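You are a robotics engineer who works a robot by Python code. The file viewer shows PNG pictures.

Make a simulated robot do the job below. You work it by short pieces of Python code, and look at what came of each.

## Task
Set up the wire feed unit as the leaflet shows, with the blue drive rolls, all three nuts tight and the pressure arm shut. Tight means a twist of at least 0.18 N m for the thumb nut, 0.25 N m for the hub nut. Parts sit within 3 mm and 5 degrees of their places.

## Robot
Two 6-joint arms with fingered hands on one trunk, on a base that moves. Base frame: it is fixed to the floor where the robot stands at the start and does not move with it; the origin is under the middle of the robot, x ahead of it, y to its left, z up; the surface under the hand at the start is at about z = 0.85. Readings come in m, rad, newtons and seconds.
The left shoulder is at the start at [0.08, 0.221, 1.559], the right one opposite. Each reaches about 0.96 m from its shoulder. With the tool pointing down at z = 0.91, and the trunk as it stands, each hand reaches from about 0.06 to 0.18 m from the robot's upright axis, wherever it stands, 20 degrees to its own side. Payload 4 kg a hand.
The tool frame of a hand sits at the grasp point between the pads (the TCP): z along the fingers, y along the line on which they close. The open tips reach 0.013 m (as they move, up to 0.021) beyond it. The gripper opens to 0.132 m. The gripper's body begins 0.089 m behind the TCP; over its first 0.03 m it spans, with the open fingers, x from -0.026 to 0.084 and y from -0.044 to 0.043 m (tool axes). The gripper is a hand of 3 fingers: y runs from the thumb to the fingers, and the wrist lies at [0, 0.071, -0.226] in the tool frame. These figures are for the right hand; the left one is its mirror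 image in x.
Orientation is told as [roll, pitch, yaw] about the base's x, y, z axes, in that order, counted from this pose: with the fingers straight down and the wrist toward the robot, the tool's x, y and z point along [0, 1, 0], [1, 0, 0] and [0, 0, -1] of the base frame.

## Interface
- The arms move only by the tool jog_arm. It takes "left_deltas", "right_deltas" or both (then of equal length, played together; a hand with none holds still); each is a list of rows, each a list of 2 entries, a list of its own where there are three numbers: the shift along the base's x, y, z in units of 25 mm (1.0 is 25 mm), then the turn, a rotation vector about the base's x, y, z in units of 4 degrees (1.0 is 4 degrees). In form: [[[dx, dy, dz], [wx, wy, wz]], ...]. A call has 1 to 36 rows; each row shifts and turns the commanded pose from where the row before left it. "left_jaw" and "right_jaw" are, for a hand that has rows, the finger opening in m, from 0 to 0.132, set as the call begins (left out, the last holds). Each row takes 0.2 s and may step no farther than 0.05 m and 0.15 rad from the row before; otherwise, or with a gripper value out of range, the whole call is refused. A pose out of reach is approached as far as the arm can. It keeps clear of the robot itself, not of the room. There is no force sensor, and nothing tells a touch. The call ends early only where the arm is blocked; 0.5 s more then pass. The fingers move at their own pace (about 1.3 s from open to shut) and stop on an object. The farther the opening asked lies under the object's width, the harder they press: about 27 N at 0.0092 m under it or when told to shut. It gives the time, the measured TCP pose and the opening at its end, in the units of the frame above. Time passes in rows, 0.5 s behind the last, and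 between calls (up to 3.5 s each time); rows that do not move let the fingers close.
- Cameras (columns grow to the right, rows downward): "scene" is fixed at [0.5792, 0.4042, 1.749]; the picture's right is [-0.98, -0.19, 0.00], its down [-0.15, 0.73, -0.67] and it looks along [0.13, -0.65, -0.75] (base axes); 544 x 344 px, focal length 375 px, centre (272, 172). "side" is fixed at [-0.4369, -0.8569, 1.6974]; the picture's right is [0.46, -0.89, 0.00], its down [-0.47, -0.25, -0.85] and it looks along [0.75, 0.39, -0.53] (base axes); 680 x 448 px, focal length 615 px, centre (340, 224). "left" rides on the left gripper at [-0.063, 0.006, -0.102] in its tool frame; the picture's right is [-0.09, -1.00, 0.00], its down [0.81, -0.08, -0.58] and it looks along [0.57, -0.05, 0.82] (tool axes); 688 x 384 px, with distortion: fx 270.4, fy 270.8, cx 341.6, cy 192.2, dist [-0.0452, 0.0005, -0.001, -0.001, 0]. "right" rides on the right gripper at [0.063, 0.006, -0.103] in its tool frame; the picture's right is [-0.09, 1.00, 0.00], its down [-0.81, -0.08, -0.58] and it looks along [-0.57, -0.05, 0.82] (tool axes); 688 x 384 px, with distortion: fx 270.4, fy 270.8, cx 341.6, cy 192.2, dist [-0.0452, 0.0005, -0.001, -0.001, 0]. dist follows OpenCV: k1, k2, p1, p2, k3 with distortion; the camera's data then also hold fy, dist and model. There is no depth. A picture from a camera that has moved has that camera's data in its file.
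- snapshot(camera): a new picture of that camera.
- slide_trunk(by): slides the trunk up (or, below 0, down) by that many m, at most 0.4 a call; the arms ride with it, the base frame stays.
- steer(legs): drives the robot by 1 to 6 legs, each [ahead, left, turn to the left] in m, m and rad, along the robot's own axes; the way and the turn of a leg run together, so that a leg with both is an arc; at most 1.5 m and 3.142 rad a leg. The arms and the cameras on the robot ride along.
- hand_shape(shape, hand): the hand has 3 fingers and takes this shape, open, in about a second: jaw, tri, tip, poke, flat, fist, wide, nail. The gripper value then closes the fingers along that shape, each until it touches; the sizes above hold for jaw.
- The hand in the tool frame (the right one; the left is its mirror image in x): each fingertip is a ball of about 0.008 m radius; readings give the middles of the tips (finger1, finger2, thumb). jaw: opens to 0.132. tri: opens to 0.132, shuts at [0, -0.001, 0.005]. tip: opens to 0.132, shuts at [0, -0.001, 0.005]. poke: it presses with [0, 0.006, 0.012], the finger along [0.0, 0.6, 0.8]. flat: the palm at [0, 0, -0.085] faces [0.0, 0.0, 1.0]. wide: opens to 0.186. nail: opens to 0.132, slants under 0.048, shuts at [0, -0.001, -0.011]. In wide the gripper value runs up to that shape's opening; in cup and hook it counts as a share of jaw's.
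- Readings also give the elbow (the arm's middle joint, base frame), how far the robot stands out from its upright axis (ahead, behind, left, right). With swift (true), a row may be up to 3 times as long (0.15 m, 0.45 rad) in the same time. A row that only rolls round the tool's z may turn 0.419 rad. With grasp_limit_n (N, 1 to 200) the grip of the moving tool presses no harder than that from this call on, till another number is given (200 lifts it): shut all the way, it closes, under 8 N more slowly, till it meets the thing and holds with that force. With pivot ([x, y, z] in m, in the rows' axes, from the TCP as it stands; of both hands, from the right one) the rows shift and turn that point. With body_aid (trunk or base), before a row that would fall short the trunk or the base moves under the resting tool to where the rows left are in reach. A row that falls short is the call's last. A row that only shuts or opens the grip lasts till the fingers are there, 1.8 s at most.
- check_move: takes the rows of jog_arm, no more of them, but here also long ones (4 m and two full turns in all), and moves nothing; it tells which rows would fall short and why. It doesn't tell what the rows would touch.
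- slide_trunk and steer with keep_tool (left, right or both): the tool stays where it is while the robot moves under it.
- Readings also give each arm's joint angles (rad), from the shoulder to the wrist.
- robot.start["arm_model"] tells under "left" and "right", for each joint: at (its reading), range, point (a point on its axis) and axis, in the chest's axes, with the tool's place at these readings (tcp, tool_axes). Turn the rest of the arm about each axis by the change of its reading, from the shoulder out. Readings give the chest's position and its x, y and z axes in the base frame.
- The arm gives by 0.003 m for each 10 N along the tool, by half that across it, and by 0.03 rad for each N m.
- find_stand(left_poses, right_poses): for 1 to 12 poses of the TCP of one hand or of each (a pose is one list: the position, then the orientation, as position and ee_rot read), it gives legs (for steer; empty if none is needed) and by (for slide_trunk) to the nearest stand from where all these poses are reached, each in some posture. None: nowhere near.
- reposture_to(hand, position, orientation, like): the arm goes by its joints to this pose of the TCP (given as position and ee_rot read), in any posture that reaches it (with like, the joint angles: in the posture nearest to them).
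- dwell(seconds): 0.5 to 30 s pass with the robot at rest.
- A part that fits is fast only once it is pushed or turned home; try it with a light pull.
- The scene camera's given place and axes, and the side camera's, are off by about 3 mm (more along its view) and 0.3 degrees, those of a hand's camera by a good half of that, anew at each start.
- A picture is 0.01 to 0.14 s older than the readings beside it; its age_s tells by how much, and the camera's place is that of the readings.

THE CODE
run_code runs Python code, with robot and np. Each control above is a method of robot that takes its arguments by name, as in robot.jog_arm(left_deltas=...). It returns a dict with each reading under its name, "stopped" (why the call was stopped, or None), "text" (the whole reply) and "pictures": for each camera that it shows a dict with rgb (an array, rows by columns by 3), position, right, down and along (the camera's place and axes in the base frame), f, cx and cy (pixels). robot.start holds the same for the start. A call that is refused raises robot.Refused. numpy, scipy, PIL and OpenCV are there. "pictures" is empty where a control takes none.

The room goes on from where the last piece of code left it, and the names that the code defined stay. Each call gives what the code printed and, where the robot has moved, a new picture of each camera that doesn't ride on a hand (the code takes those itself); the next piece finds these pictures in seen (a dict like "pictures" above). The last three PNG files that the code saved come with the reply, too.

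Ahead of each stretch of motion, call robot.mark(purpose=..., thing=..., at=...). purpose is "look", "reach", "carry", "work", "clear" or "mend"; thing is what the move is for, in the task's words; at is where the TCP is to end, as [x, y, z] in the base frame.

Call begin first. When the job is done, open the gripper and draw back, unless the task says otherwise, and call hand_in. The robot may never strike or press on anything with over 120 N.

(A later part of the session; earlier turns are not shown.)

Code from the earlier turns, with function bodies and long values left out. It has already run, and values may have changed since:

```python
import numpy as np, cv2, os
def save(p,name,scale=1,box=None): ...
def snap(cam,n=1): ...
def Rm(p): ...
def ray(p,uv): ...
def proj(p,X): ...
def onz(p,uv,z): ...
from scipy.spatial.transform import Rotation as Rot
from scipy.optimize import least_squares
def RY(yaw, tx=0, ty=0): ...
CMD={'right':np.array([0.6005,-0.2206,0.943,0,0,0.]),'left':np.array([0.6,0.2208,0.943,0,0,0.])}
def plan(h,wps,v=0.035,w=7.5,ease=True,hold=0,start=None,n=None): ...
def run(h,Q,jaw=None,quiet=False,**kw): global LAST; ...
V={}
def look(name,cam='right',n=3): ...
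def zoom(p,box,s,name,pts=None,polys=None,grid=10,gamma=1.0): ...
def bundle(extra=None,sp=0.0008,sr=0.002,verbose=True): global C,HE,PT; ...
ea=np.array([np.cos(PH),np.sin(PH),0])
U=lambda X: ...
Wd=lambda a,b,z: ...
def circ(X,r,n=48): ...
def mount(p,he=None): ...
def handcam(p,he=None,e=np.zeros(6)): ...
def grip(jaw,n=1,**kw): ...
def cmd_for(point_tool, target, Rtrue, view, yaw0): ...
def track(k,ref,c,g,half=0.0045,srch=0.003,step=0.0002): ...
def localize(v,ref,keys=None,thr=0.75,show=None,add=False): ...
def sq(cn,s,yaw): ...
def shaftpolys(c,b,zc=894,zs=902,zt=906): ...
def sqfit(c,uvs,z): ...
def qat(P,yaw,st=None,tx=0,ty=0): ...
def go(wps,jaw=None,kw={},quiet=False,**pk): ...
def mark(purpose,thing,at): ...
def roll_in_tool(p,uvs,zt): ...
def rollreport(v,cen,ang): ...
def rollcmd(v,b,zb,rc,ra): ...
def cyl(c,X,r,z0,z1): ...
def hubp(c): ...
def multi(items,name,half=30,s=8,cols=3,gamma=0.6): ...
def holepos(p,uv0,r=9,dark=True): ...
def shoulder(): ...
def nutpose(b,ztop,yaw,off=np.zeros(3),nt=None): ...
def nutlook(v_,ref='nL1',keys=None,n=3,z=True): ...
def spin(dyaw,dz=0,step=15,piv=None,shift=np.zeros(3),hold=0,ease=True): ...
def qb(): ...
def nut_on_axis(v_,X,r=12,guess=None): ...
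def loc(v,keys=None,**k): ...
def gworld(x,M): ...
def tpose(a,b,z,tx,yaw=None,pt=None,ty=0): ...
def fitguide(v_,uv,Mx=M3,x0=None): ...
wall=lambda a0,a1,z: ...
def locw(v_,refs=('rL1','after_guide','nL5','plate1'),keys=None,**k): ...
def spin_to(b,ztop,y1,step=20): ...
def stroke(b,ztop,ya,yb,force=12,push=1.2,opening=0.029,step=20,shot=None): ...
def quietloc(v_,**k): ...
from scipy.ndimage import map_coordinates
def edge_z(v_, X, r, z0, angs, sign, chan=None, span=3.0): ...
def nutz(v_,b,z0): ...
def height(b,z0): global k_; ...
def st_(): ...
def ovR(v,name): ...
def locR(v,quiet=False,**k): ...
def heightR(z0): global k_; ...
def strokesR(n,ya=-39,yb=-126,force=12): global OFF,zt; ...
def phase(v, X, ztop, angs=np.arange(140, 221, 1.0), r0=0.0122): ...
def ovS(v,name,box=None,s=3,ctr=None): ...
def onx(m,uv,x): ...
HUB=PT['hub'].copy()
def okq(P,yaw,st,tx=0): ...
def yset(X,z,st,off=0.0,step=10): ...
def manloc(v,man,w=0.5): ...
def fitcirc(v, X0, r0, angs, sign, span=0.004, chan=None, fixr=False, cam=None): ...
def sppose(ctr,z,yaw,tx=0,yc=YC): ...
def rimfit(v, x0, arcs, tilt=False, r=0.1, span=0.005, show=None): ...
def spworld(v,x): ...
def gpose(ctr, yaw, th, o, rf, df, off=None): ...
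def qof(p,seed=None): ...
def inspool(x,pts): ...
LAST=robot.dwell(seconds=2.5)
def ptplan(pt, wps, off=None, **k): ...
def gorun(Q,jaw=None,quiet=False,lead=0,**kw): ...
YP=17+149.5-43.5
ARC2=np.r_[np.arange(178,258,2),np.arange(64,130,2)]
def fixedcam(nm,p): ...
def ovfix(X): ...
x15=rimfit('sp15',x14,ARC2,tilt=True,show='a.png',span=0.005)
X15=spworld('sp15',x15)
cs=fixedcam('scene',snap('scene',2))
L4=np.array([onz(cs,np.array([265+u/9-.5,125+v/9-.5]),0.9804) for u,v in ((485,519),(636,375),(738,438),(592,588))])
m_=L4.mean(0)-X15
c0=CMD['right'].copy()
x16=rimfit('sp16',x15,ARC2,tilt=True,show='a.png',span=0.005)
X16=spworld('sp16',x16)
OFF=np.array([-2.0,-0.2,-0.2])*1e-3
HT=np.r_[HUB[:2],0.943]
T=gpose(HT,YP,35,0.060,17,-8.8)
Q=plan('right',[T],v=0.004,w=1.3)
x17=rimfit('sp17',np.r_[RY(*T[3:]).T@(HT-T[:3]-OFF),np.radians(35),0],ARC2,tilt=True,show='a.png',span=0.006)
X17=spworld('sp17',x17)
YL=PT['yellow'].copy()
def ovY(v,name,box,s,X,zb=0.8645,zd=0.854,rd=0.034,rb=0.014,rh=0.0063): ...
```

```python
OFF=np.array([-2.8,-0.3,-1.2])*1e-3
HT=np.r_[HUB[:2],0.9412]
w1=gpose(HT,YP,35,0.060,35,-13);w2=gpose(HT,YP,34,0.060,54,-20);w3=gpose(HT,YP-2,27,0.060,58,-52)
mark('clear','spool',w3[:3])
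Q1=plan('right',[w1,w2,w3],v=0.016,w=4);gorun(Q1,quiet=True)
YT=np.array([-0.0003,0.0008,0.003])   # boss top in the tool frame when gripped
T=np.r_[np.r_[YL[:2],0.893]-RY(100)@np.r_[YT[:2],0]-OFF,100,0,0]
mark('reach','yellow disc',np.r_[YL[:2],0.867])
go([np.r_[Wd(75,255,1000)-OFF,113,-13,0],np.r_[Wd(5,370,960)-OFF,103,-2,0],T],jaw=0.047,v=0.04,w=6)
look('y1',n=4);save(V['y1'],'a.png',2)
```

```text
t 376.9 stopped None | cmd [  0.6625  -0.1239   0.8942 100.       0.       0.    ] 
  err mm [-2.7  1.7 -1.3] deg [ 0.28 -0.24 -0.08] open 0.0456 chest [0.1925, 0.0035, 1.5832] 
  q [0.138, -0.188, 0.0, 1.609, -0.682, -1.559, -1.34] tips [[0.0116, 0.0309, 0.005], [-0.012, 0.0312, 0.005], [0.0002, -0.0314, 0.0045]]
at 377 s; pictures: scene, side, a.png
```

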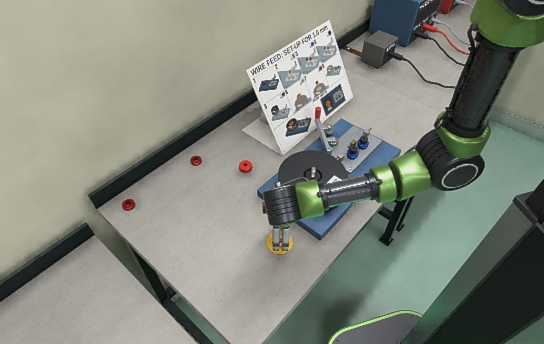

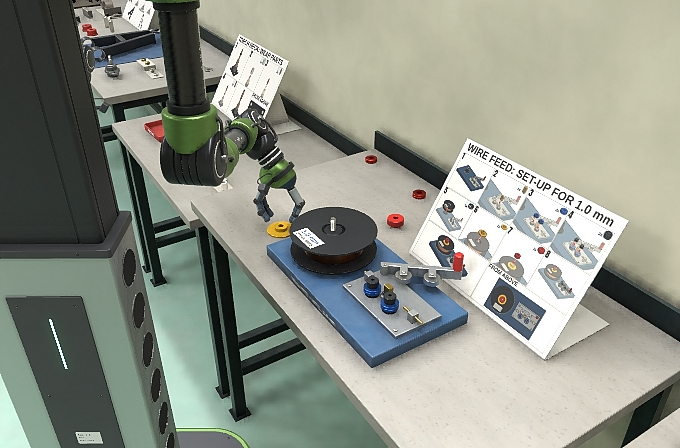

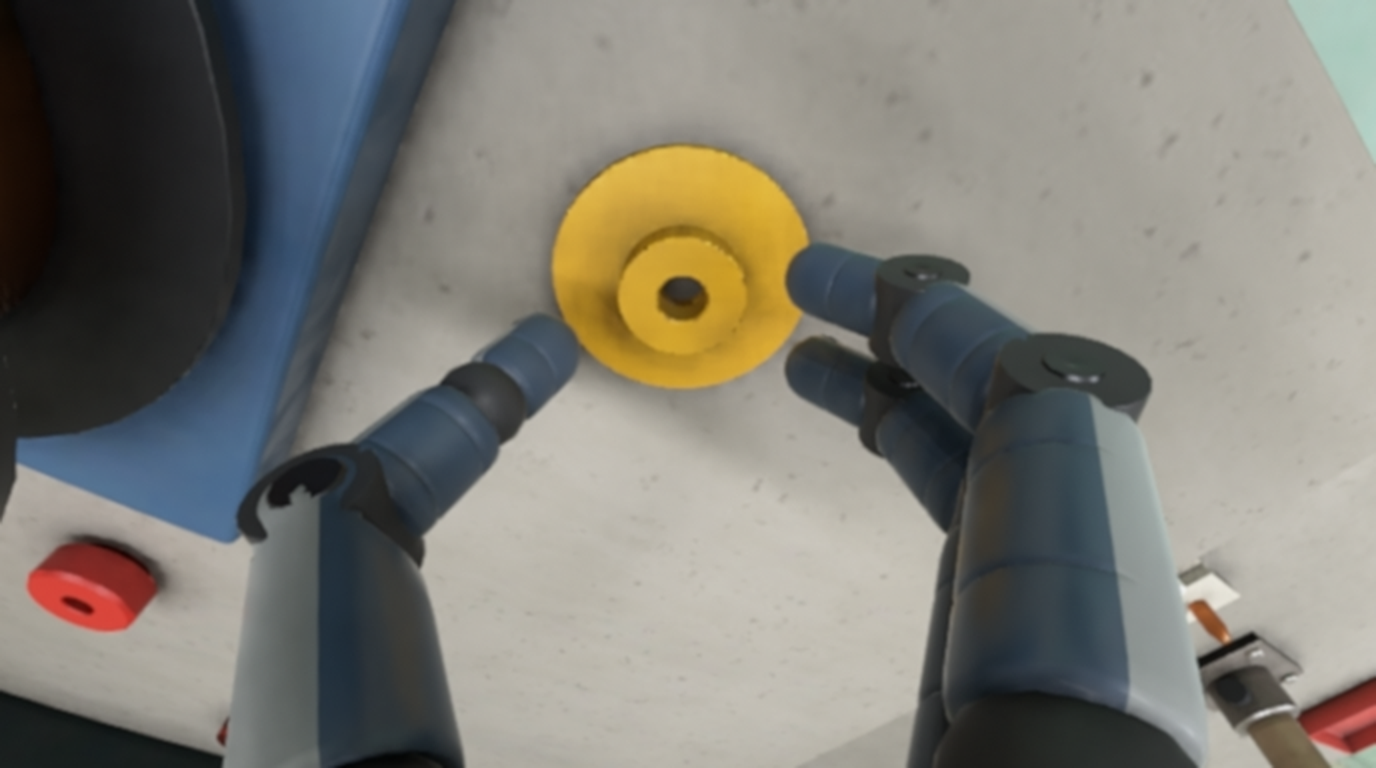

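```python
C['y1']=handcam(V['y1']);c=C['y1'];P,R=c['pose'];print('true-cmd',(P-V['y1']['cmd'][:3])*1e3, 'hubnut',proj(c,PT['hubnut']))
f_=lambda X:np.round(R.T@(X-P)*1e3,2)
o=fitcirc('y1',np.r_[YL[:2],0.854],0.036,np.arange(0,360,4),-1,chan=[1,0,-1]);print('rim',o,f_(o[0]))
for z in (0.863,0.865):
    h=fitcirc('y1',np.r_[YL[:2],z],0.0065,np.arange(0,360,10),1,span=0.003,chan=[1,0,0]);print('hole',h,f_(h[0]))
ovY('y1','a.png',(270,65,412,200),8,o[0],zb=0.864,rd=o[1],rb=0.016,rh=0.0065)
```

```text
true-cmd [-3.2785  1.1632 -1.3742] hubnut [ 38.7408 301.5295]
rim (array([ 0.6607, -0.1224,  0.854 ]), np.float64(0.0360750713128308), 85, np.float64(0.06431556571762087)) [-1.37 -0.1  38.83]
hole (array([ 0.6613, -0.1223,  0.863 ]), np.float64(0.006617912073281323), 36, np.float64(0.07497136070415107)) [-1.98 -0.06 29.83]
hole (array([ 0.6603, -0.1224,  0.865 ]), np.float64(0.0065299123034764225), 36, np.float64(0.07220230435078237)) [-1.01  0.05 27.83]
at 377 s; pictures: a.png
```

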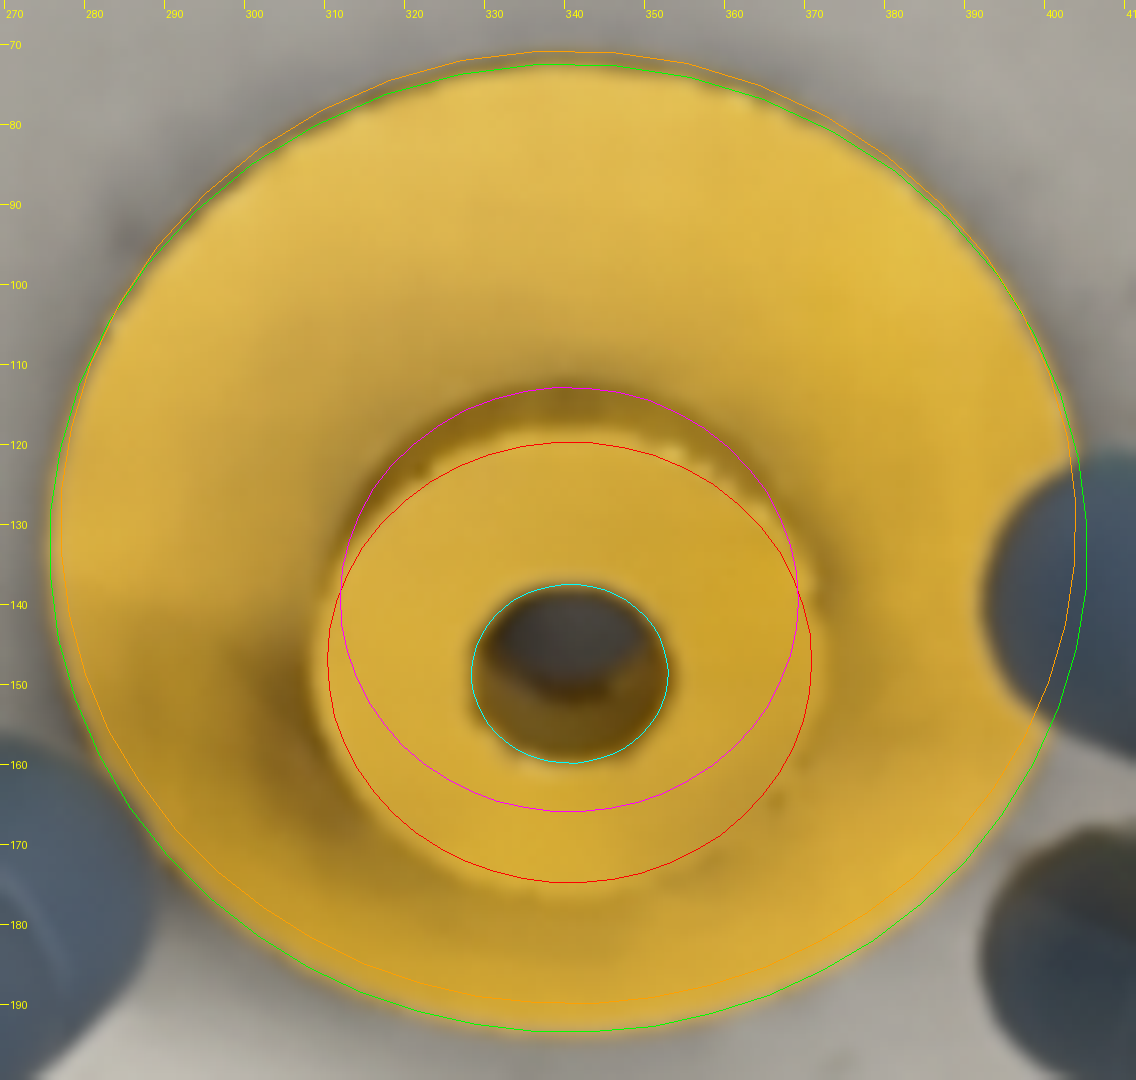

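```python
YL=np.r_[o[0][:2],0.8642]
YT=np.array([0,0.0014,0.0026])
T=cmd_for(YT,YL,RY(100,-1.2),'y1',100);print(T)
go([T],v=0.011)
look('y2',n=4);C['y2']=handcam(V['y2']);c=C['y2'];P,R=c['pose']
def discfit(v,x0,show=None):
    # hole (top of the boss) and rim of the disc in the tool frame, from the rim's known radius
    m=mount(V[v]);img=np.asarray(V[v]['rgb']).astype(float);g=img@np.array([1,0,-1.]);x=np.array(x0,float);o_=m['position']
    def ring(x,t,rr,dz=0): return x[:3]+(Rot.from_rotvec([x[3],x[4],0]).as_matrix()@np.array([rr*np.cos(t),rr*np.sin(t),0*t*rr+dz])).T
    for it in range(3):
        obs=[]
        for r_,dz,angs,sg,gg,sp in ((0.0361,0.0102,np.r_[-50:25:3,135:235:3],-1,g,0.003),(0.0065,0,np.arange(0,360,10),1,img[...,0],0.002)):
            rs=np.linspace(-sp,sp,61)+r_
            for t in np.radians(angs):
                uv=proj(m,ring(x,np.full(61,t),rs,dz));dv=sg*np.gradient(map_coordinates(gg,[uv[:,1],uv[:,0]],order=3));i=np.argmax(dv)
                if 2<i<58 and dv[i]>0.5: w_=np.clip(dv-0.6*dv[i],0,None)*(abs(np.arange(61)-i)<15);obs.append((ray(m,(uv*w_[:,None]).sum(0)/w_.sum())[1],r_,dz))
        rays=np.array([q[0] for q in obs]);rr=np.array([q[1] for q in obs]);dz=np.array([q[2] for q in obs])
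        def f(y):
            n=Rot.from_rotvec([y[3],y[4],0]).as_matrix()[:,2];ctr=y[:3]+dz[:,None]*n;s=((ctr-o_)@n)/(rays@n)
            return np.r_[(np.linalg.norm(o_+rays*s[:,None]-ctr,axis=1)-rr)*1e3,(y[3:]-np.array(x0[3:]))/0.05]
        s=least_squares(f,x,loss='cauchy',f_scale=0.3,x_scale=0.001);x=s.x
    tt=np.linspace(0,2*np.pi,80)
    if show: zoom(V[v],(240,70,450,260),6,show,polys=[proj(m,ring(x,tt,0.0361,0.0102)),proj(m,ring(x,tt,0.0065)),proj(m,ring(x,tt,0.017))],grid=20)
    print(v,'boss top',(x[:3]*1e3).round(1),'tilt',np.degrees(x[3:]).round(1),len(obs),np.median(abs(s.fun)).round(2));return x
xy1=discfit('y1',[-0.0014,0,0.0286,0,0])
xy2=discfit('y2',[0,0.0014,0.0026,0.02,0],show='a.png')
```

```text
[  0.6642  -0.125    0.8681 100.0509  -0.9821   0.2218]
t 378.0 stopped None | cmd [  0.6642  -0.125    0.8681 100.0509  -0.9821   0.2218] 
  err mm [-2.9  0.8  0.7] deg [ 0.25 -0.12 -0.07] open 0.0459 chest [0.1925, 0.0035, 1.5833] 
  q [0.157, -0.164, 0.0, 1.518, -0.67, -1.492, -1.316] tips [[0.0116, 0.0309, 0.005], [-0.012, 0.0312, 0.005], [0.0002, -0.0314, 0.0045]]
y1 boss top [-1.4  0.1 28.6] tilt [0.5 0.1] 95 0.06
y2 boss top [0.7 1.8 4.6] tilt [ 1.5 -0. ] 95 0.05
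at 378 s; pictures: scene, side, a.png
```

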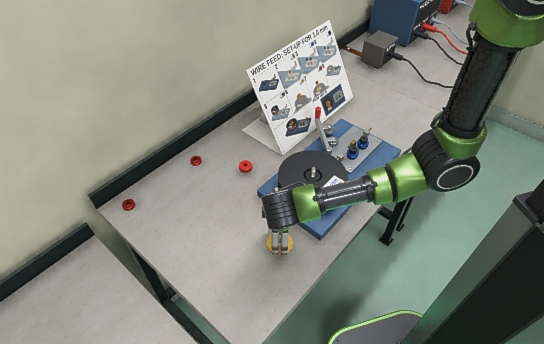

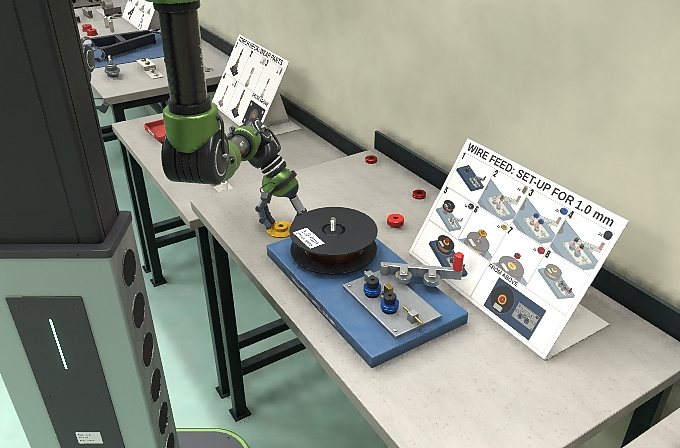

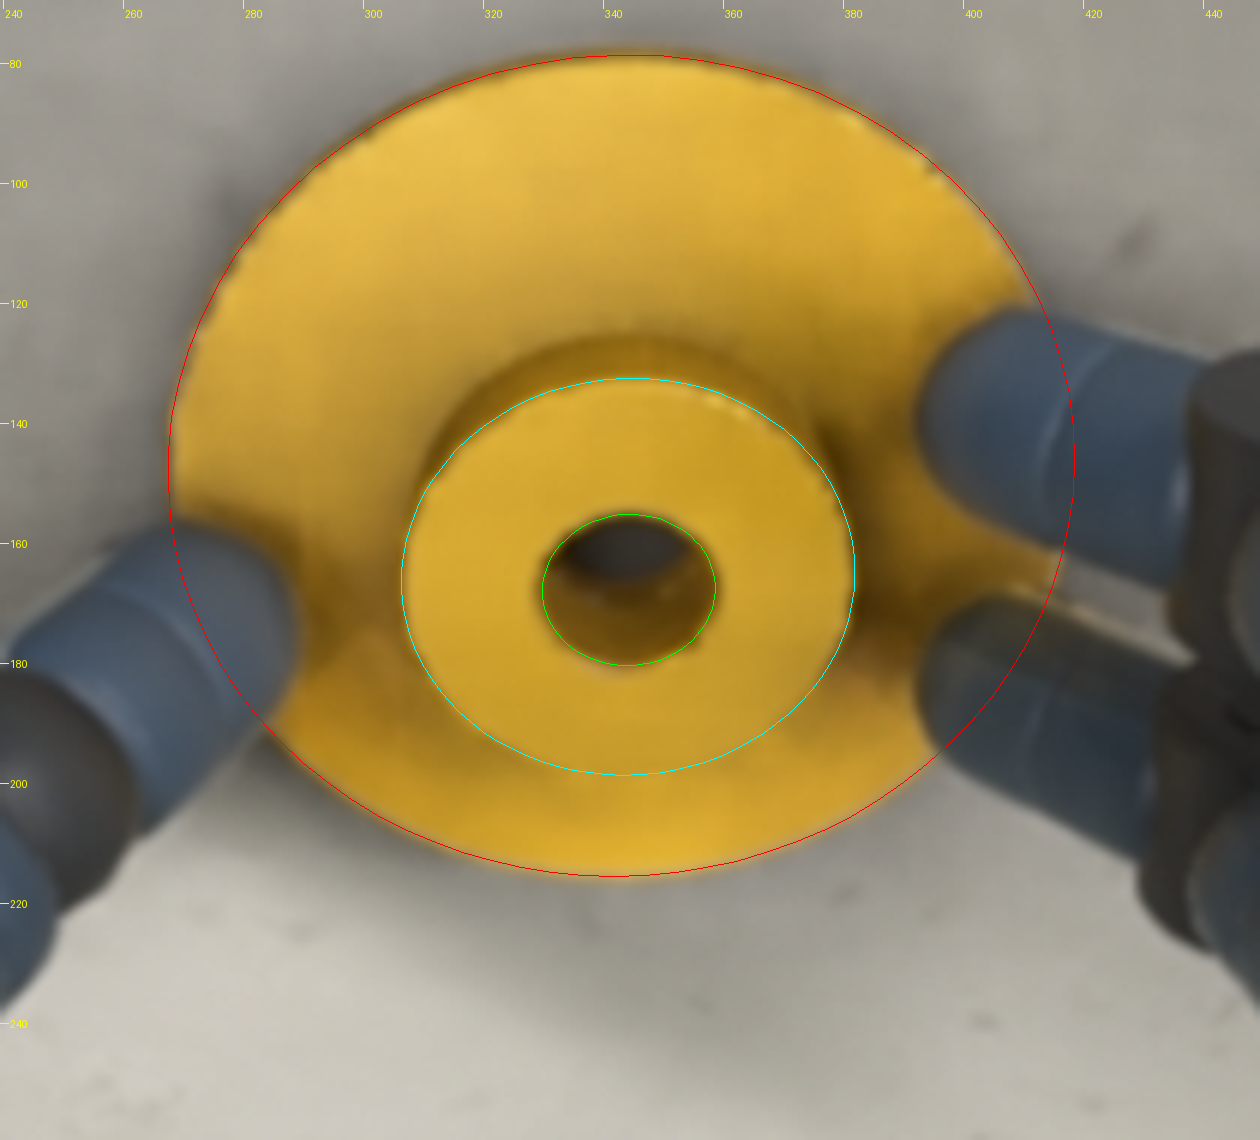

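```python
c0=CMD['right'].copy();T=c0.copy();T[:3]+=R@np.array([0.0006,0.0003,-0.0003])
run('right',np.array([c0,T]),jaw=0.0,grasp_limit_n=9,quiet=True);grip(0.0,grasp_limit_n=9)
look('y3',n=3);xy3=discfit('y3',xy2,show='a.png')
mark('carry','yellow disc',np.r_[HUB[:2],0.958])
c0=CMD['right'].copy();T=c0.copy();T[2]+=0.02
go([T],v=0.008)
look('y4',n=3);xy4=discfit('y4',xy3,show='b.png')
```

```text
t 379.5 stopped None | cmd [  0.6636  -0.1248   0.8685 100.0509  -0.9821   0.2218] 
  err mm [-1.2  0.5  1.4] deg [ 0.27 -0.24 -0.08] open 0.0346 chest [0.1925, 0.0033, 1.5832] 
  q [0.157, -0.166, 0.0, 1.52, -0.67, -1.492, -1.316] tips [[0.012, 0.0218, 0.0048], [-0.0114, 0.0206, 0.0054], [0.0004, -0.0309, 0.0034]]
y3 boss top [0.9 1.7 4.7] tilt [ 1.4 -0.1] 91 0.06
t 380.9 stopped None | cmd [  0.6636  -0.1248   0.8885 100.0509  -0.9821   0.2218] 
  err mm [-1.1 -0.3  0.2] deg [ 0.25 -0.12 -0.07] open 0.0348 chest [0.1927, 0.0035, 1.5832] 
  q [0.157, -0.182, 0.0, 1.592, -0.668, -1.536, -1.353] tips [[0.012, 0.0218, 0.0048], [-0.0114, 0.0206, 0.0054], [0.0004, -0.0309, 0.0034]]
y4 boss top [1.1 1.9 4.4] tilt [1.2 0.2] 90 0.1
at 381 s; pictures: scene, side, a.png, b.png
```

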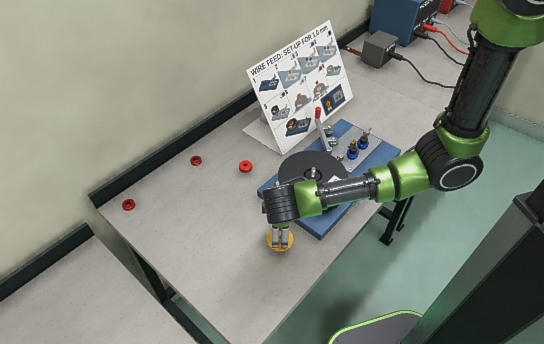

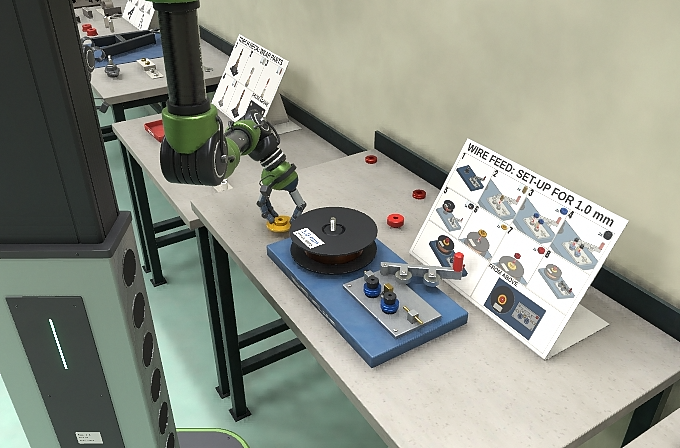

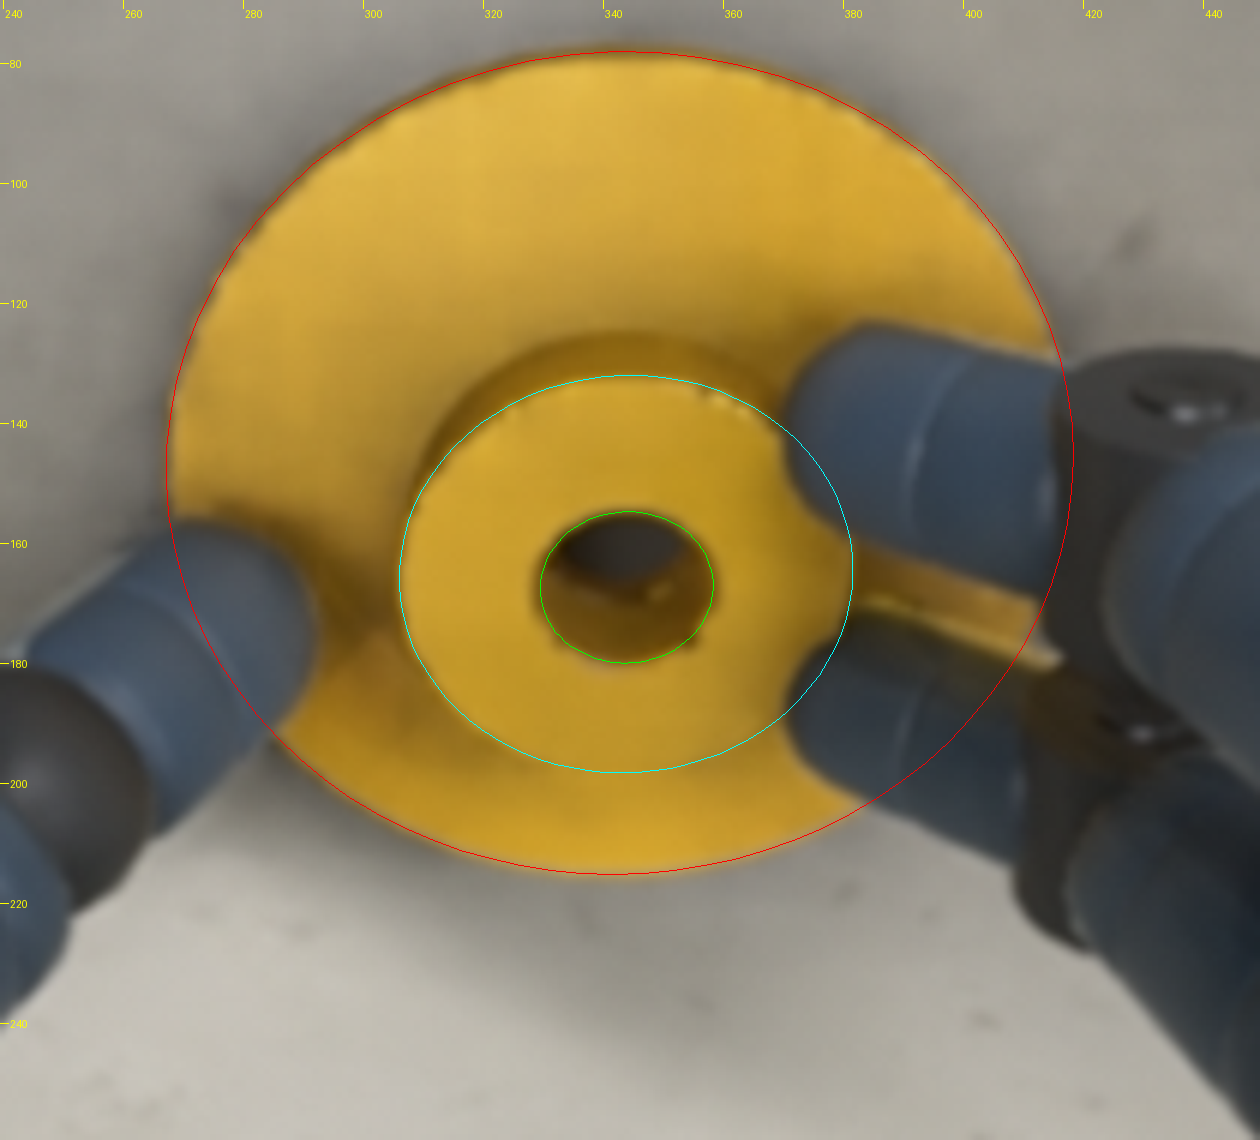

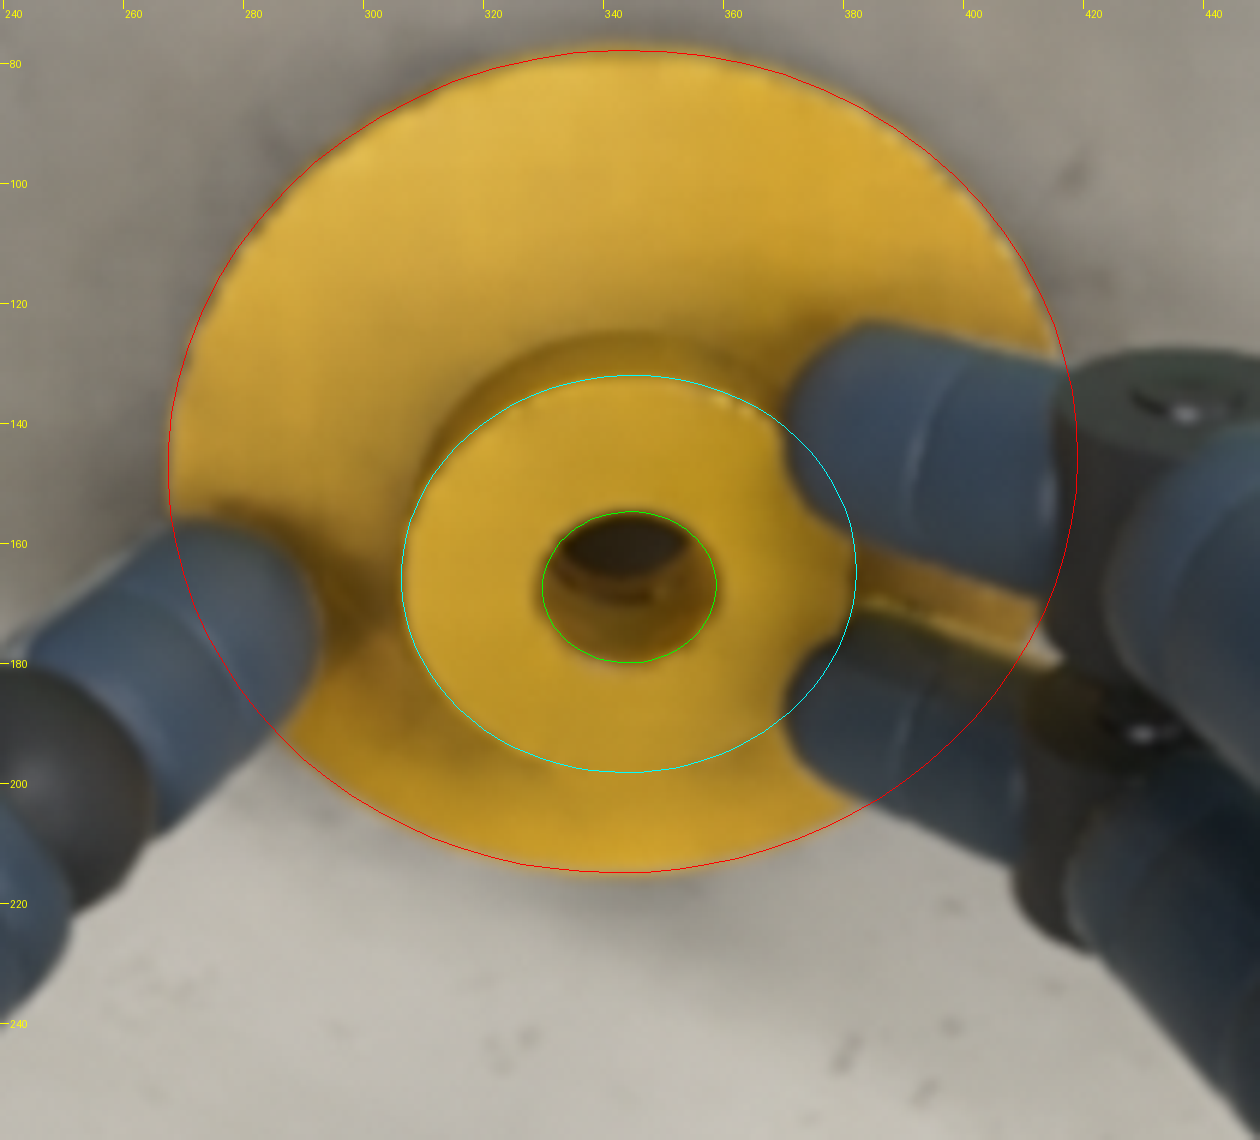

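```python
mark('mend','yellow disc',np.r_[YL[:2],0.869])
c0=CMD['right'].copy();T=c0.copy();T[2]-=0.0188;T[4]=0.2
go([T],v=0.008,quiet=True)
grip(0.043,quiet=True,grasp_limit_n=9);st_()
look('y5',n=3);xy5=discfit('y5',xy4,show='a.png')
```

```text
yaw 100.1 rot err [ 0.61 -0.   -0.07] open 0.0427 err [-2.5  0.  -0.1] [[0.0114, 0.0288, 0.005], [-0.0117, 0.029, 0.0051], [0.0004, -0.0309, 0.0034]] [0.147, -0.162, 0.0, 1.515, -0.684, -1.503, -1.309] None
y5 boss top [1.5 1.3 5.3] tilt [ 0.6 -0.3] 94 0.06
at 384 s; pictures: scene, side, a.png
```

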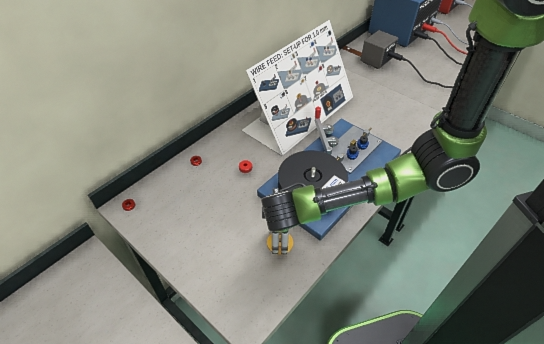

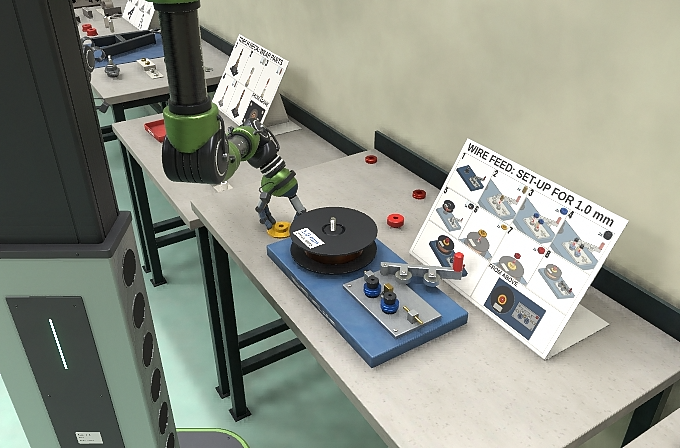

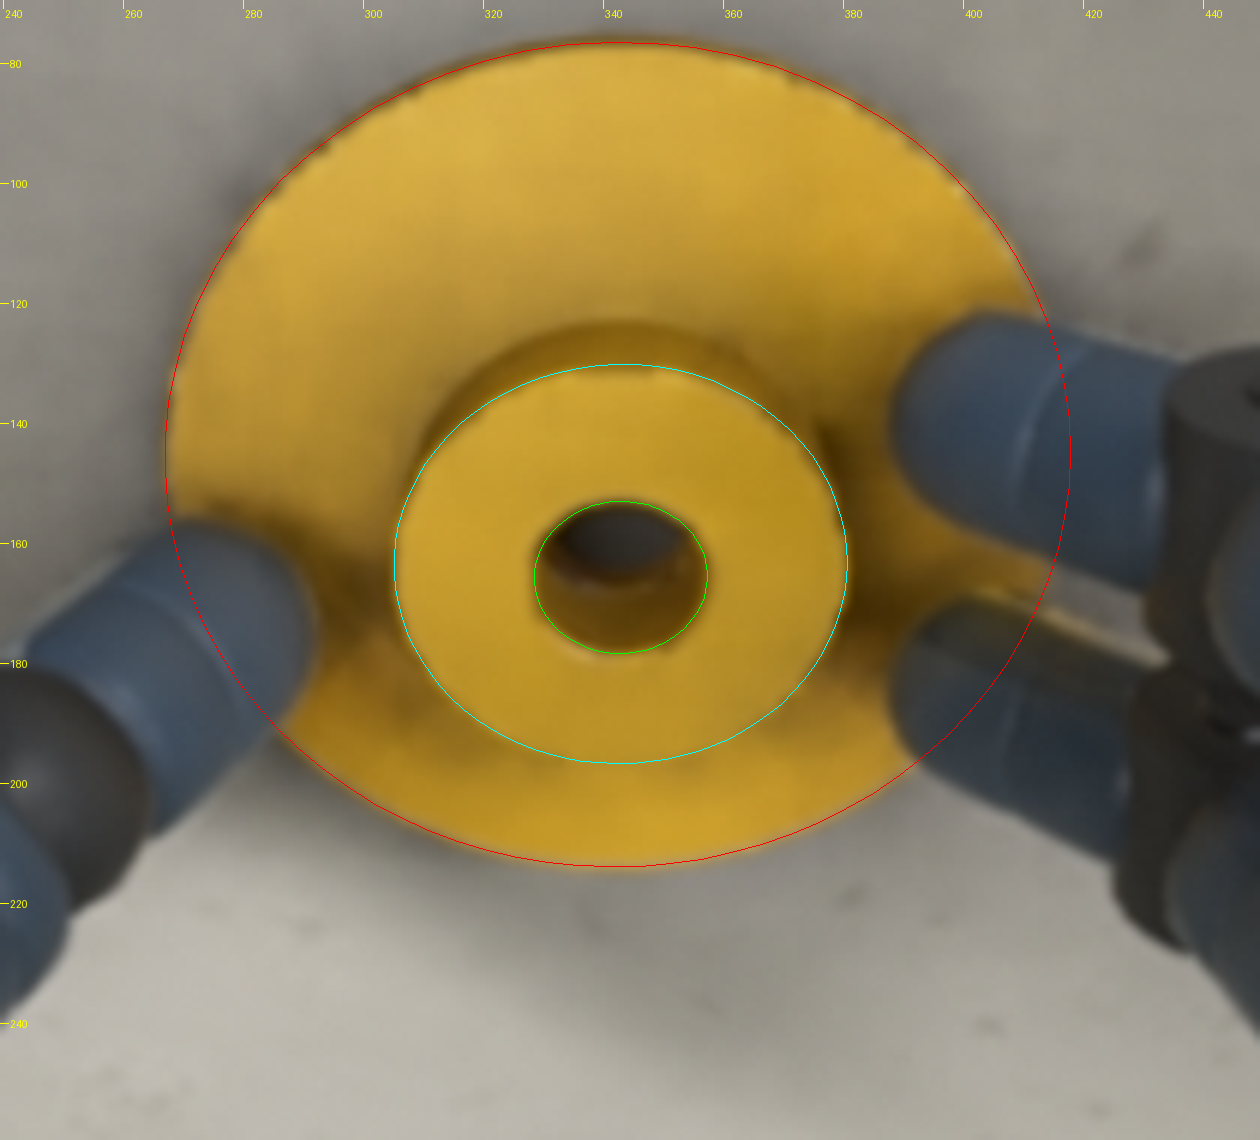

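```python
grip(0.0,grasp_limit_n=9,quiet=True);st_()
look('y6',n=3);xy6=discfit('y6',xy5,show='a.png')
```

```text
yaw 100.1 rot err [ 0.5  -0.02 -0.07] open 0.0335 err [-2.5 -0.1 -0.2] [[0.0121, 0.0233, 0.0047], [-0.0127, 0.0209, 0.0048], [0.0004, -0.0267, 0.0045]] [0.147, -0.162, 0.0, 1.513, -0.686, -1.503, -1.309] None
y6 boss top [1.5 2.  5.3] tilt [ 0.4 -0.2] 90 0.05
at 385 s; pictures: scene, side, a.png
```

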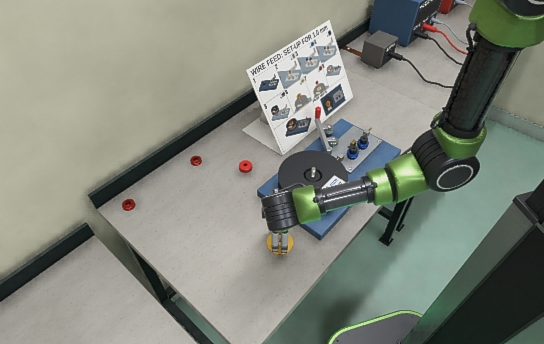

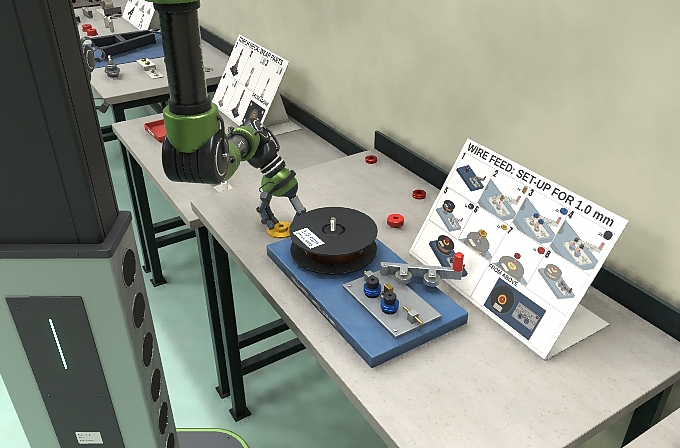

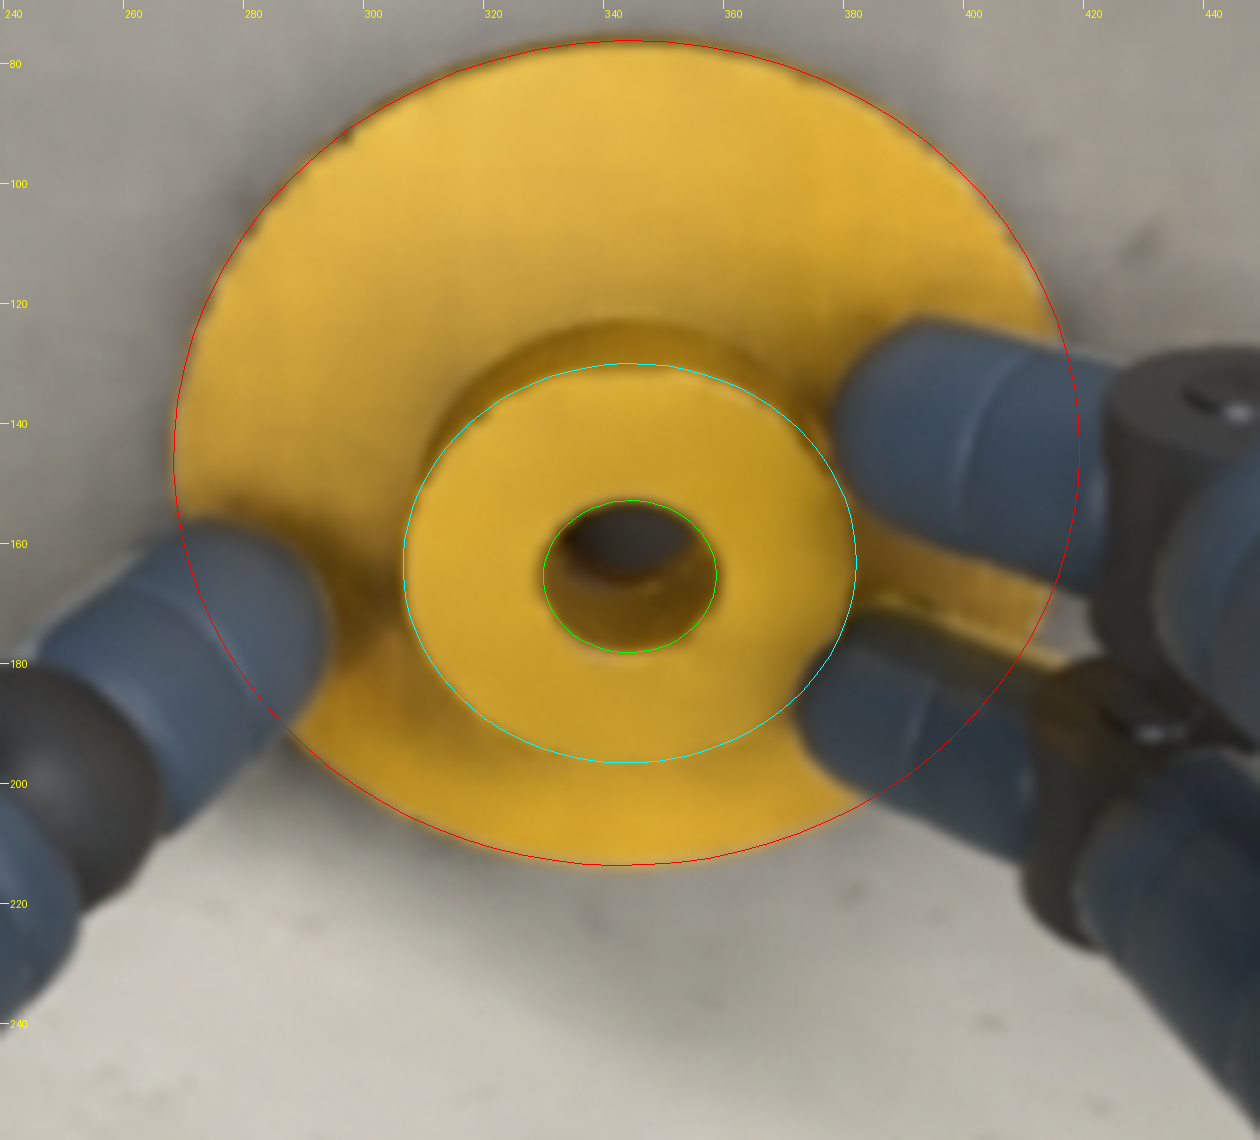

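```python
look('y7',n=4);xy7=discfit('y7',xy6,show='a.png')
zoom(snap('side',6),(245,185,320,245),14,'b.png',gamma=0.8)
zoom(snap('scene',6),(255,215,305,260),18,'c.png',gamma=0.8)
m=mount(V['y7'])
for nm,uv,x in (('thumb inner edge',(294.5,174),0),('f1 inner',(378.5,140),0.012),('f2 inner',(371.5,188),-0.012)):
    o_,d_=ray(m,np.array(uv,float));print(nm,((o_+d_*(0.0045-o_[2])/d_[2])*1e3).round(1))
```

```text
y7 boss top [1.5 2.  5.3] tilt [ 0.5 -0.2] 90 0.04
thumb inner edge [ -0.  -21.1   4.5]
f1 inner [13.  17.4  4.5]
f2 inner [-11.2  13.7   4.5]
at 385 s; pictures: a.png, b.png, c.png
```

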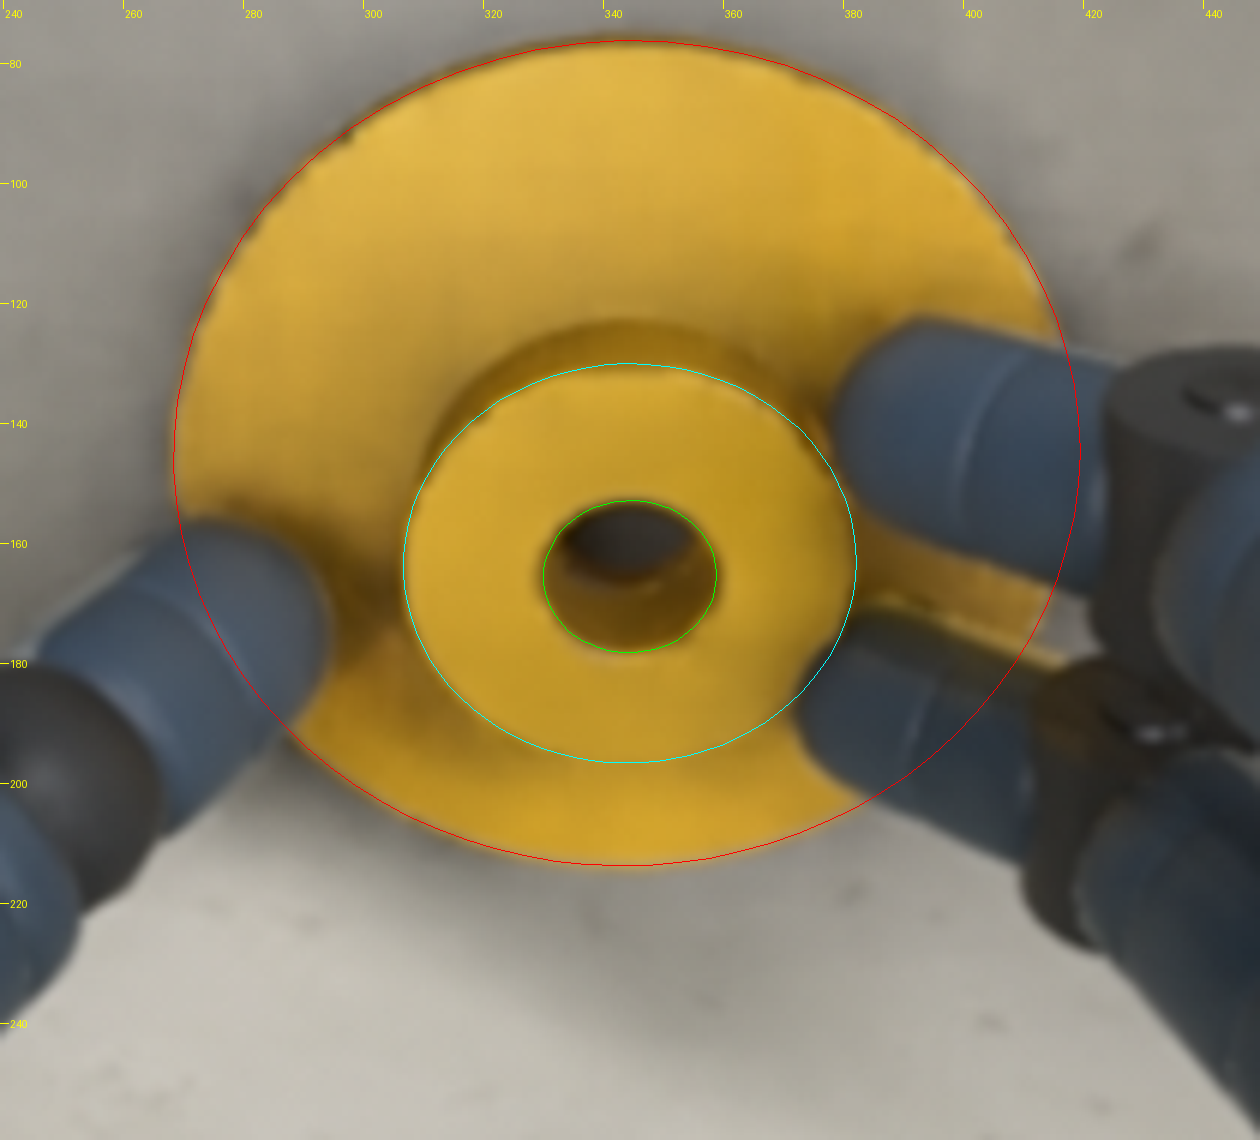

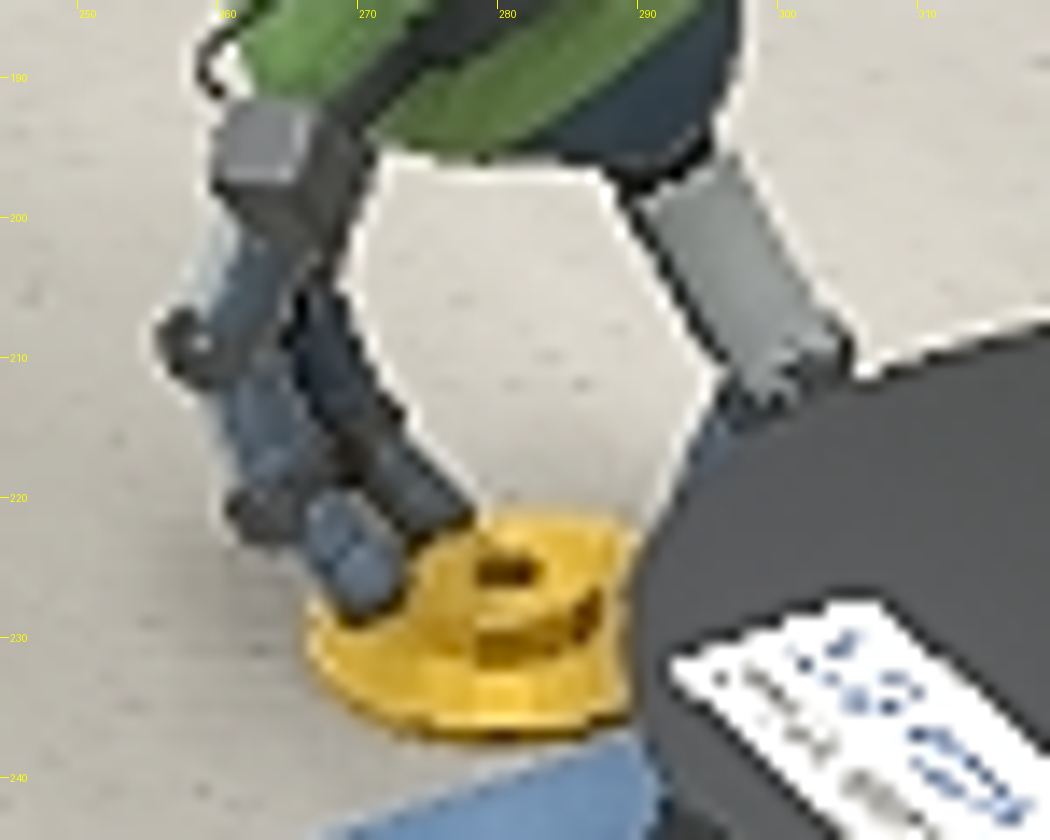

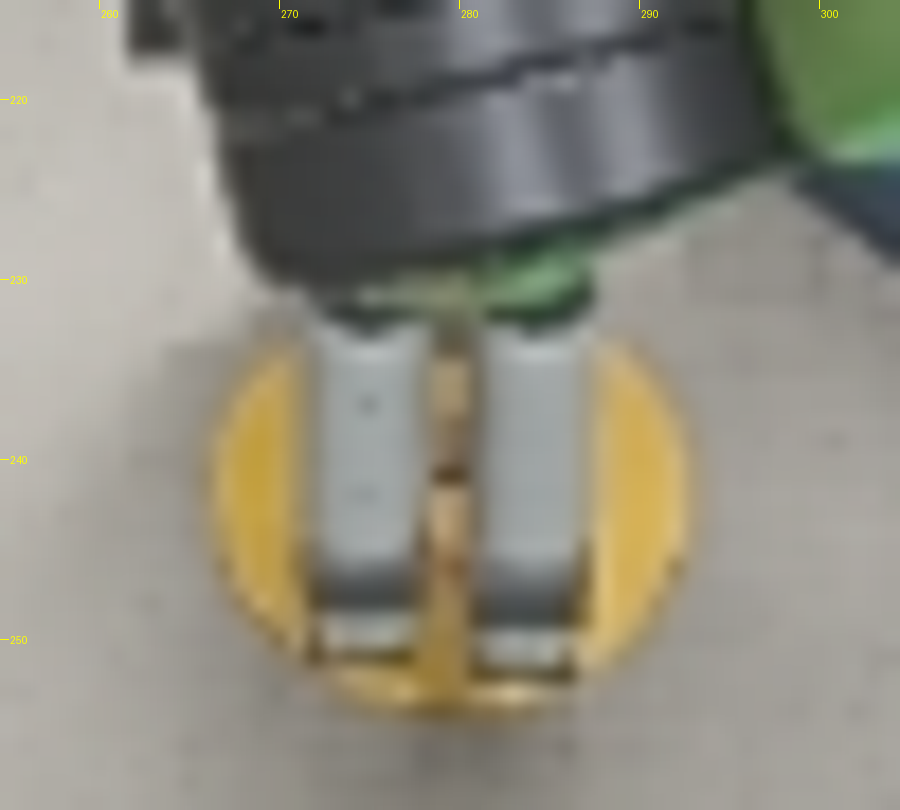

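```python
grip(0.0,grasp_limit_n=18,quiet=True);st_()
look('y8',n=3);xy8=discfit('y8',xy7,show='a.png')
```

```text
yaw 100.1 rot err [ 0.61 -0.   -0.07] open 0.028 err [-2.5 -0.2 -0.4] [[0.0119, 0.0191, 0.0053], [-0.0112, 0.0185, 0.0051], [0.0003, -0.0228, 0.0033]] [0.147, -0.162, 0.0, 1.513, -0.684, -1.503, -1.309] None
y8 boss top [ 1.8 -0.6  5.1] tilt [ 0.4 -0.4] 89 0.06
at 386 s; pictures: scene, side, a.png
```

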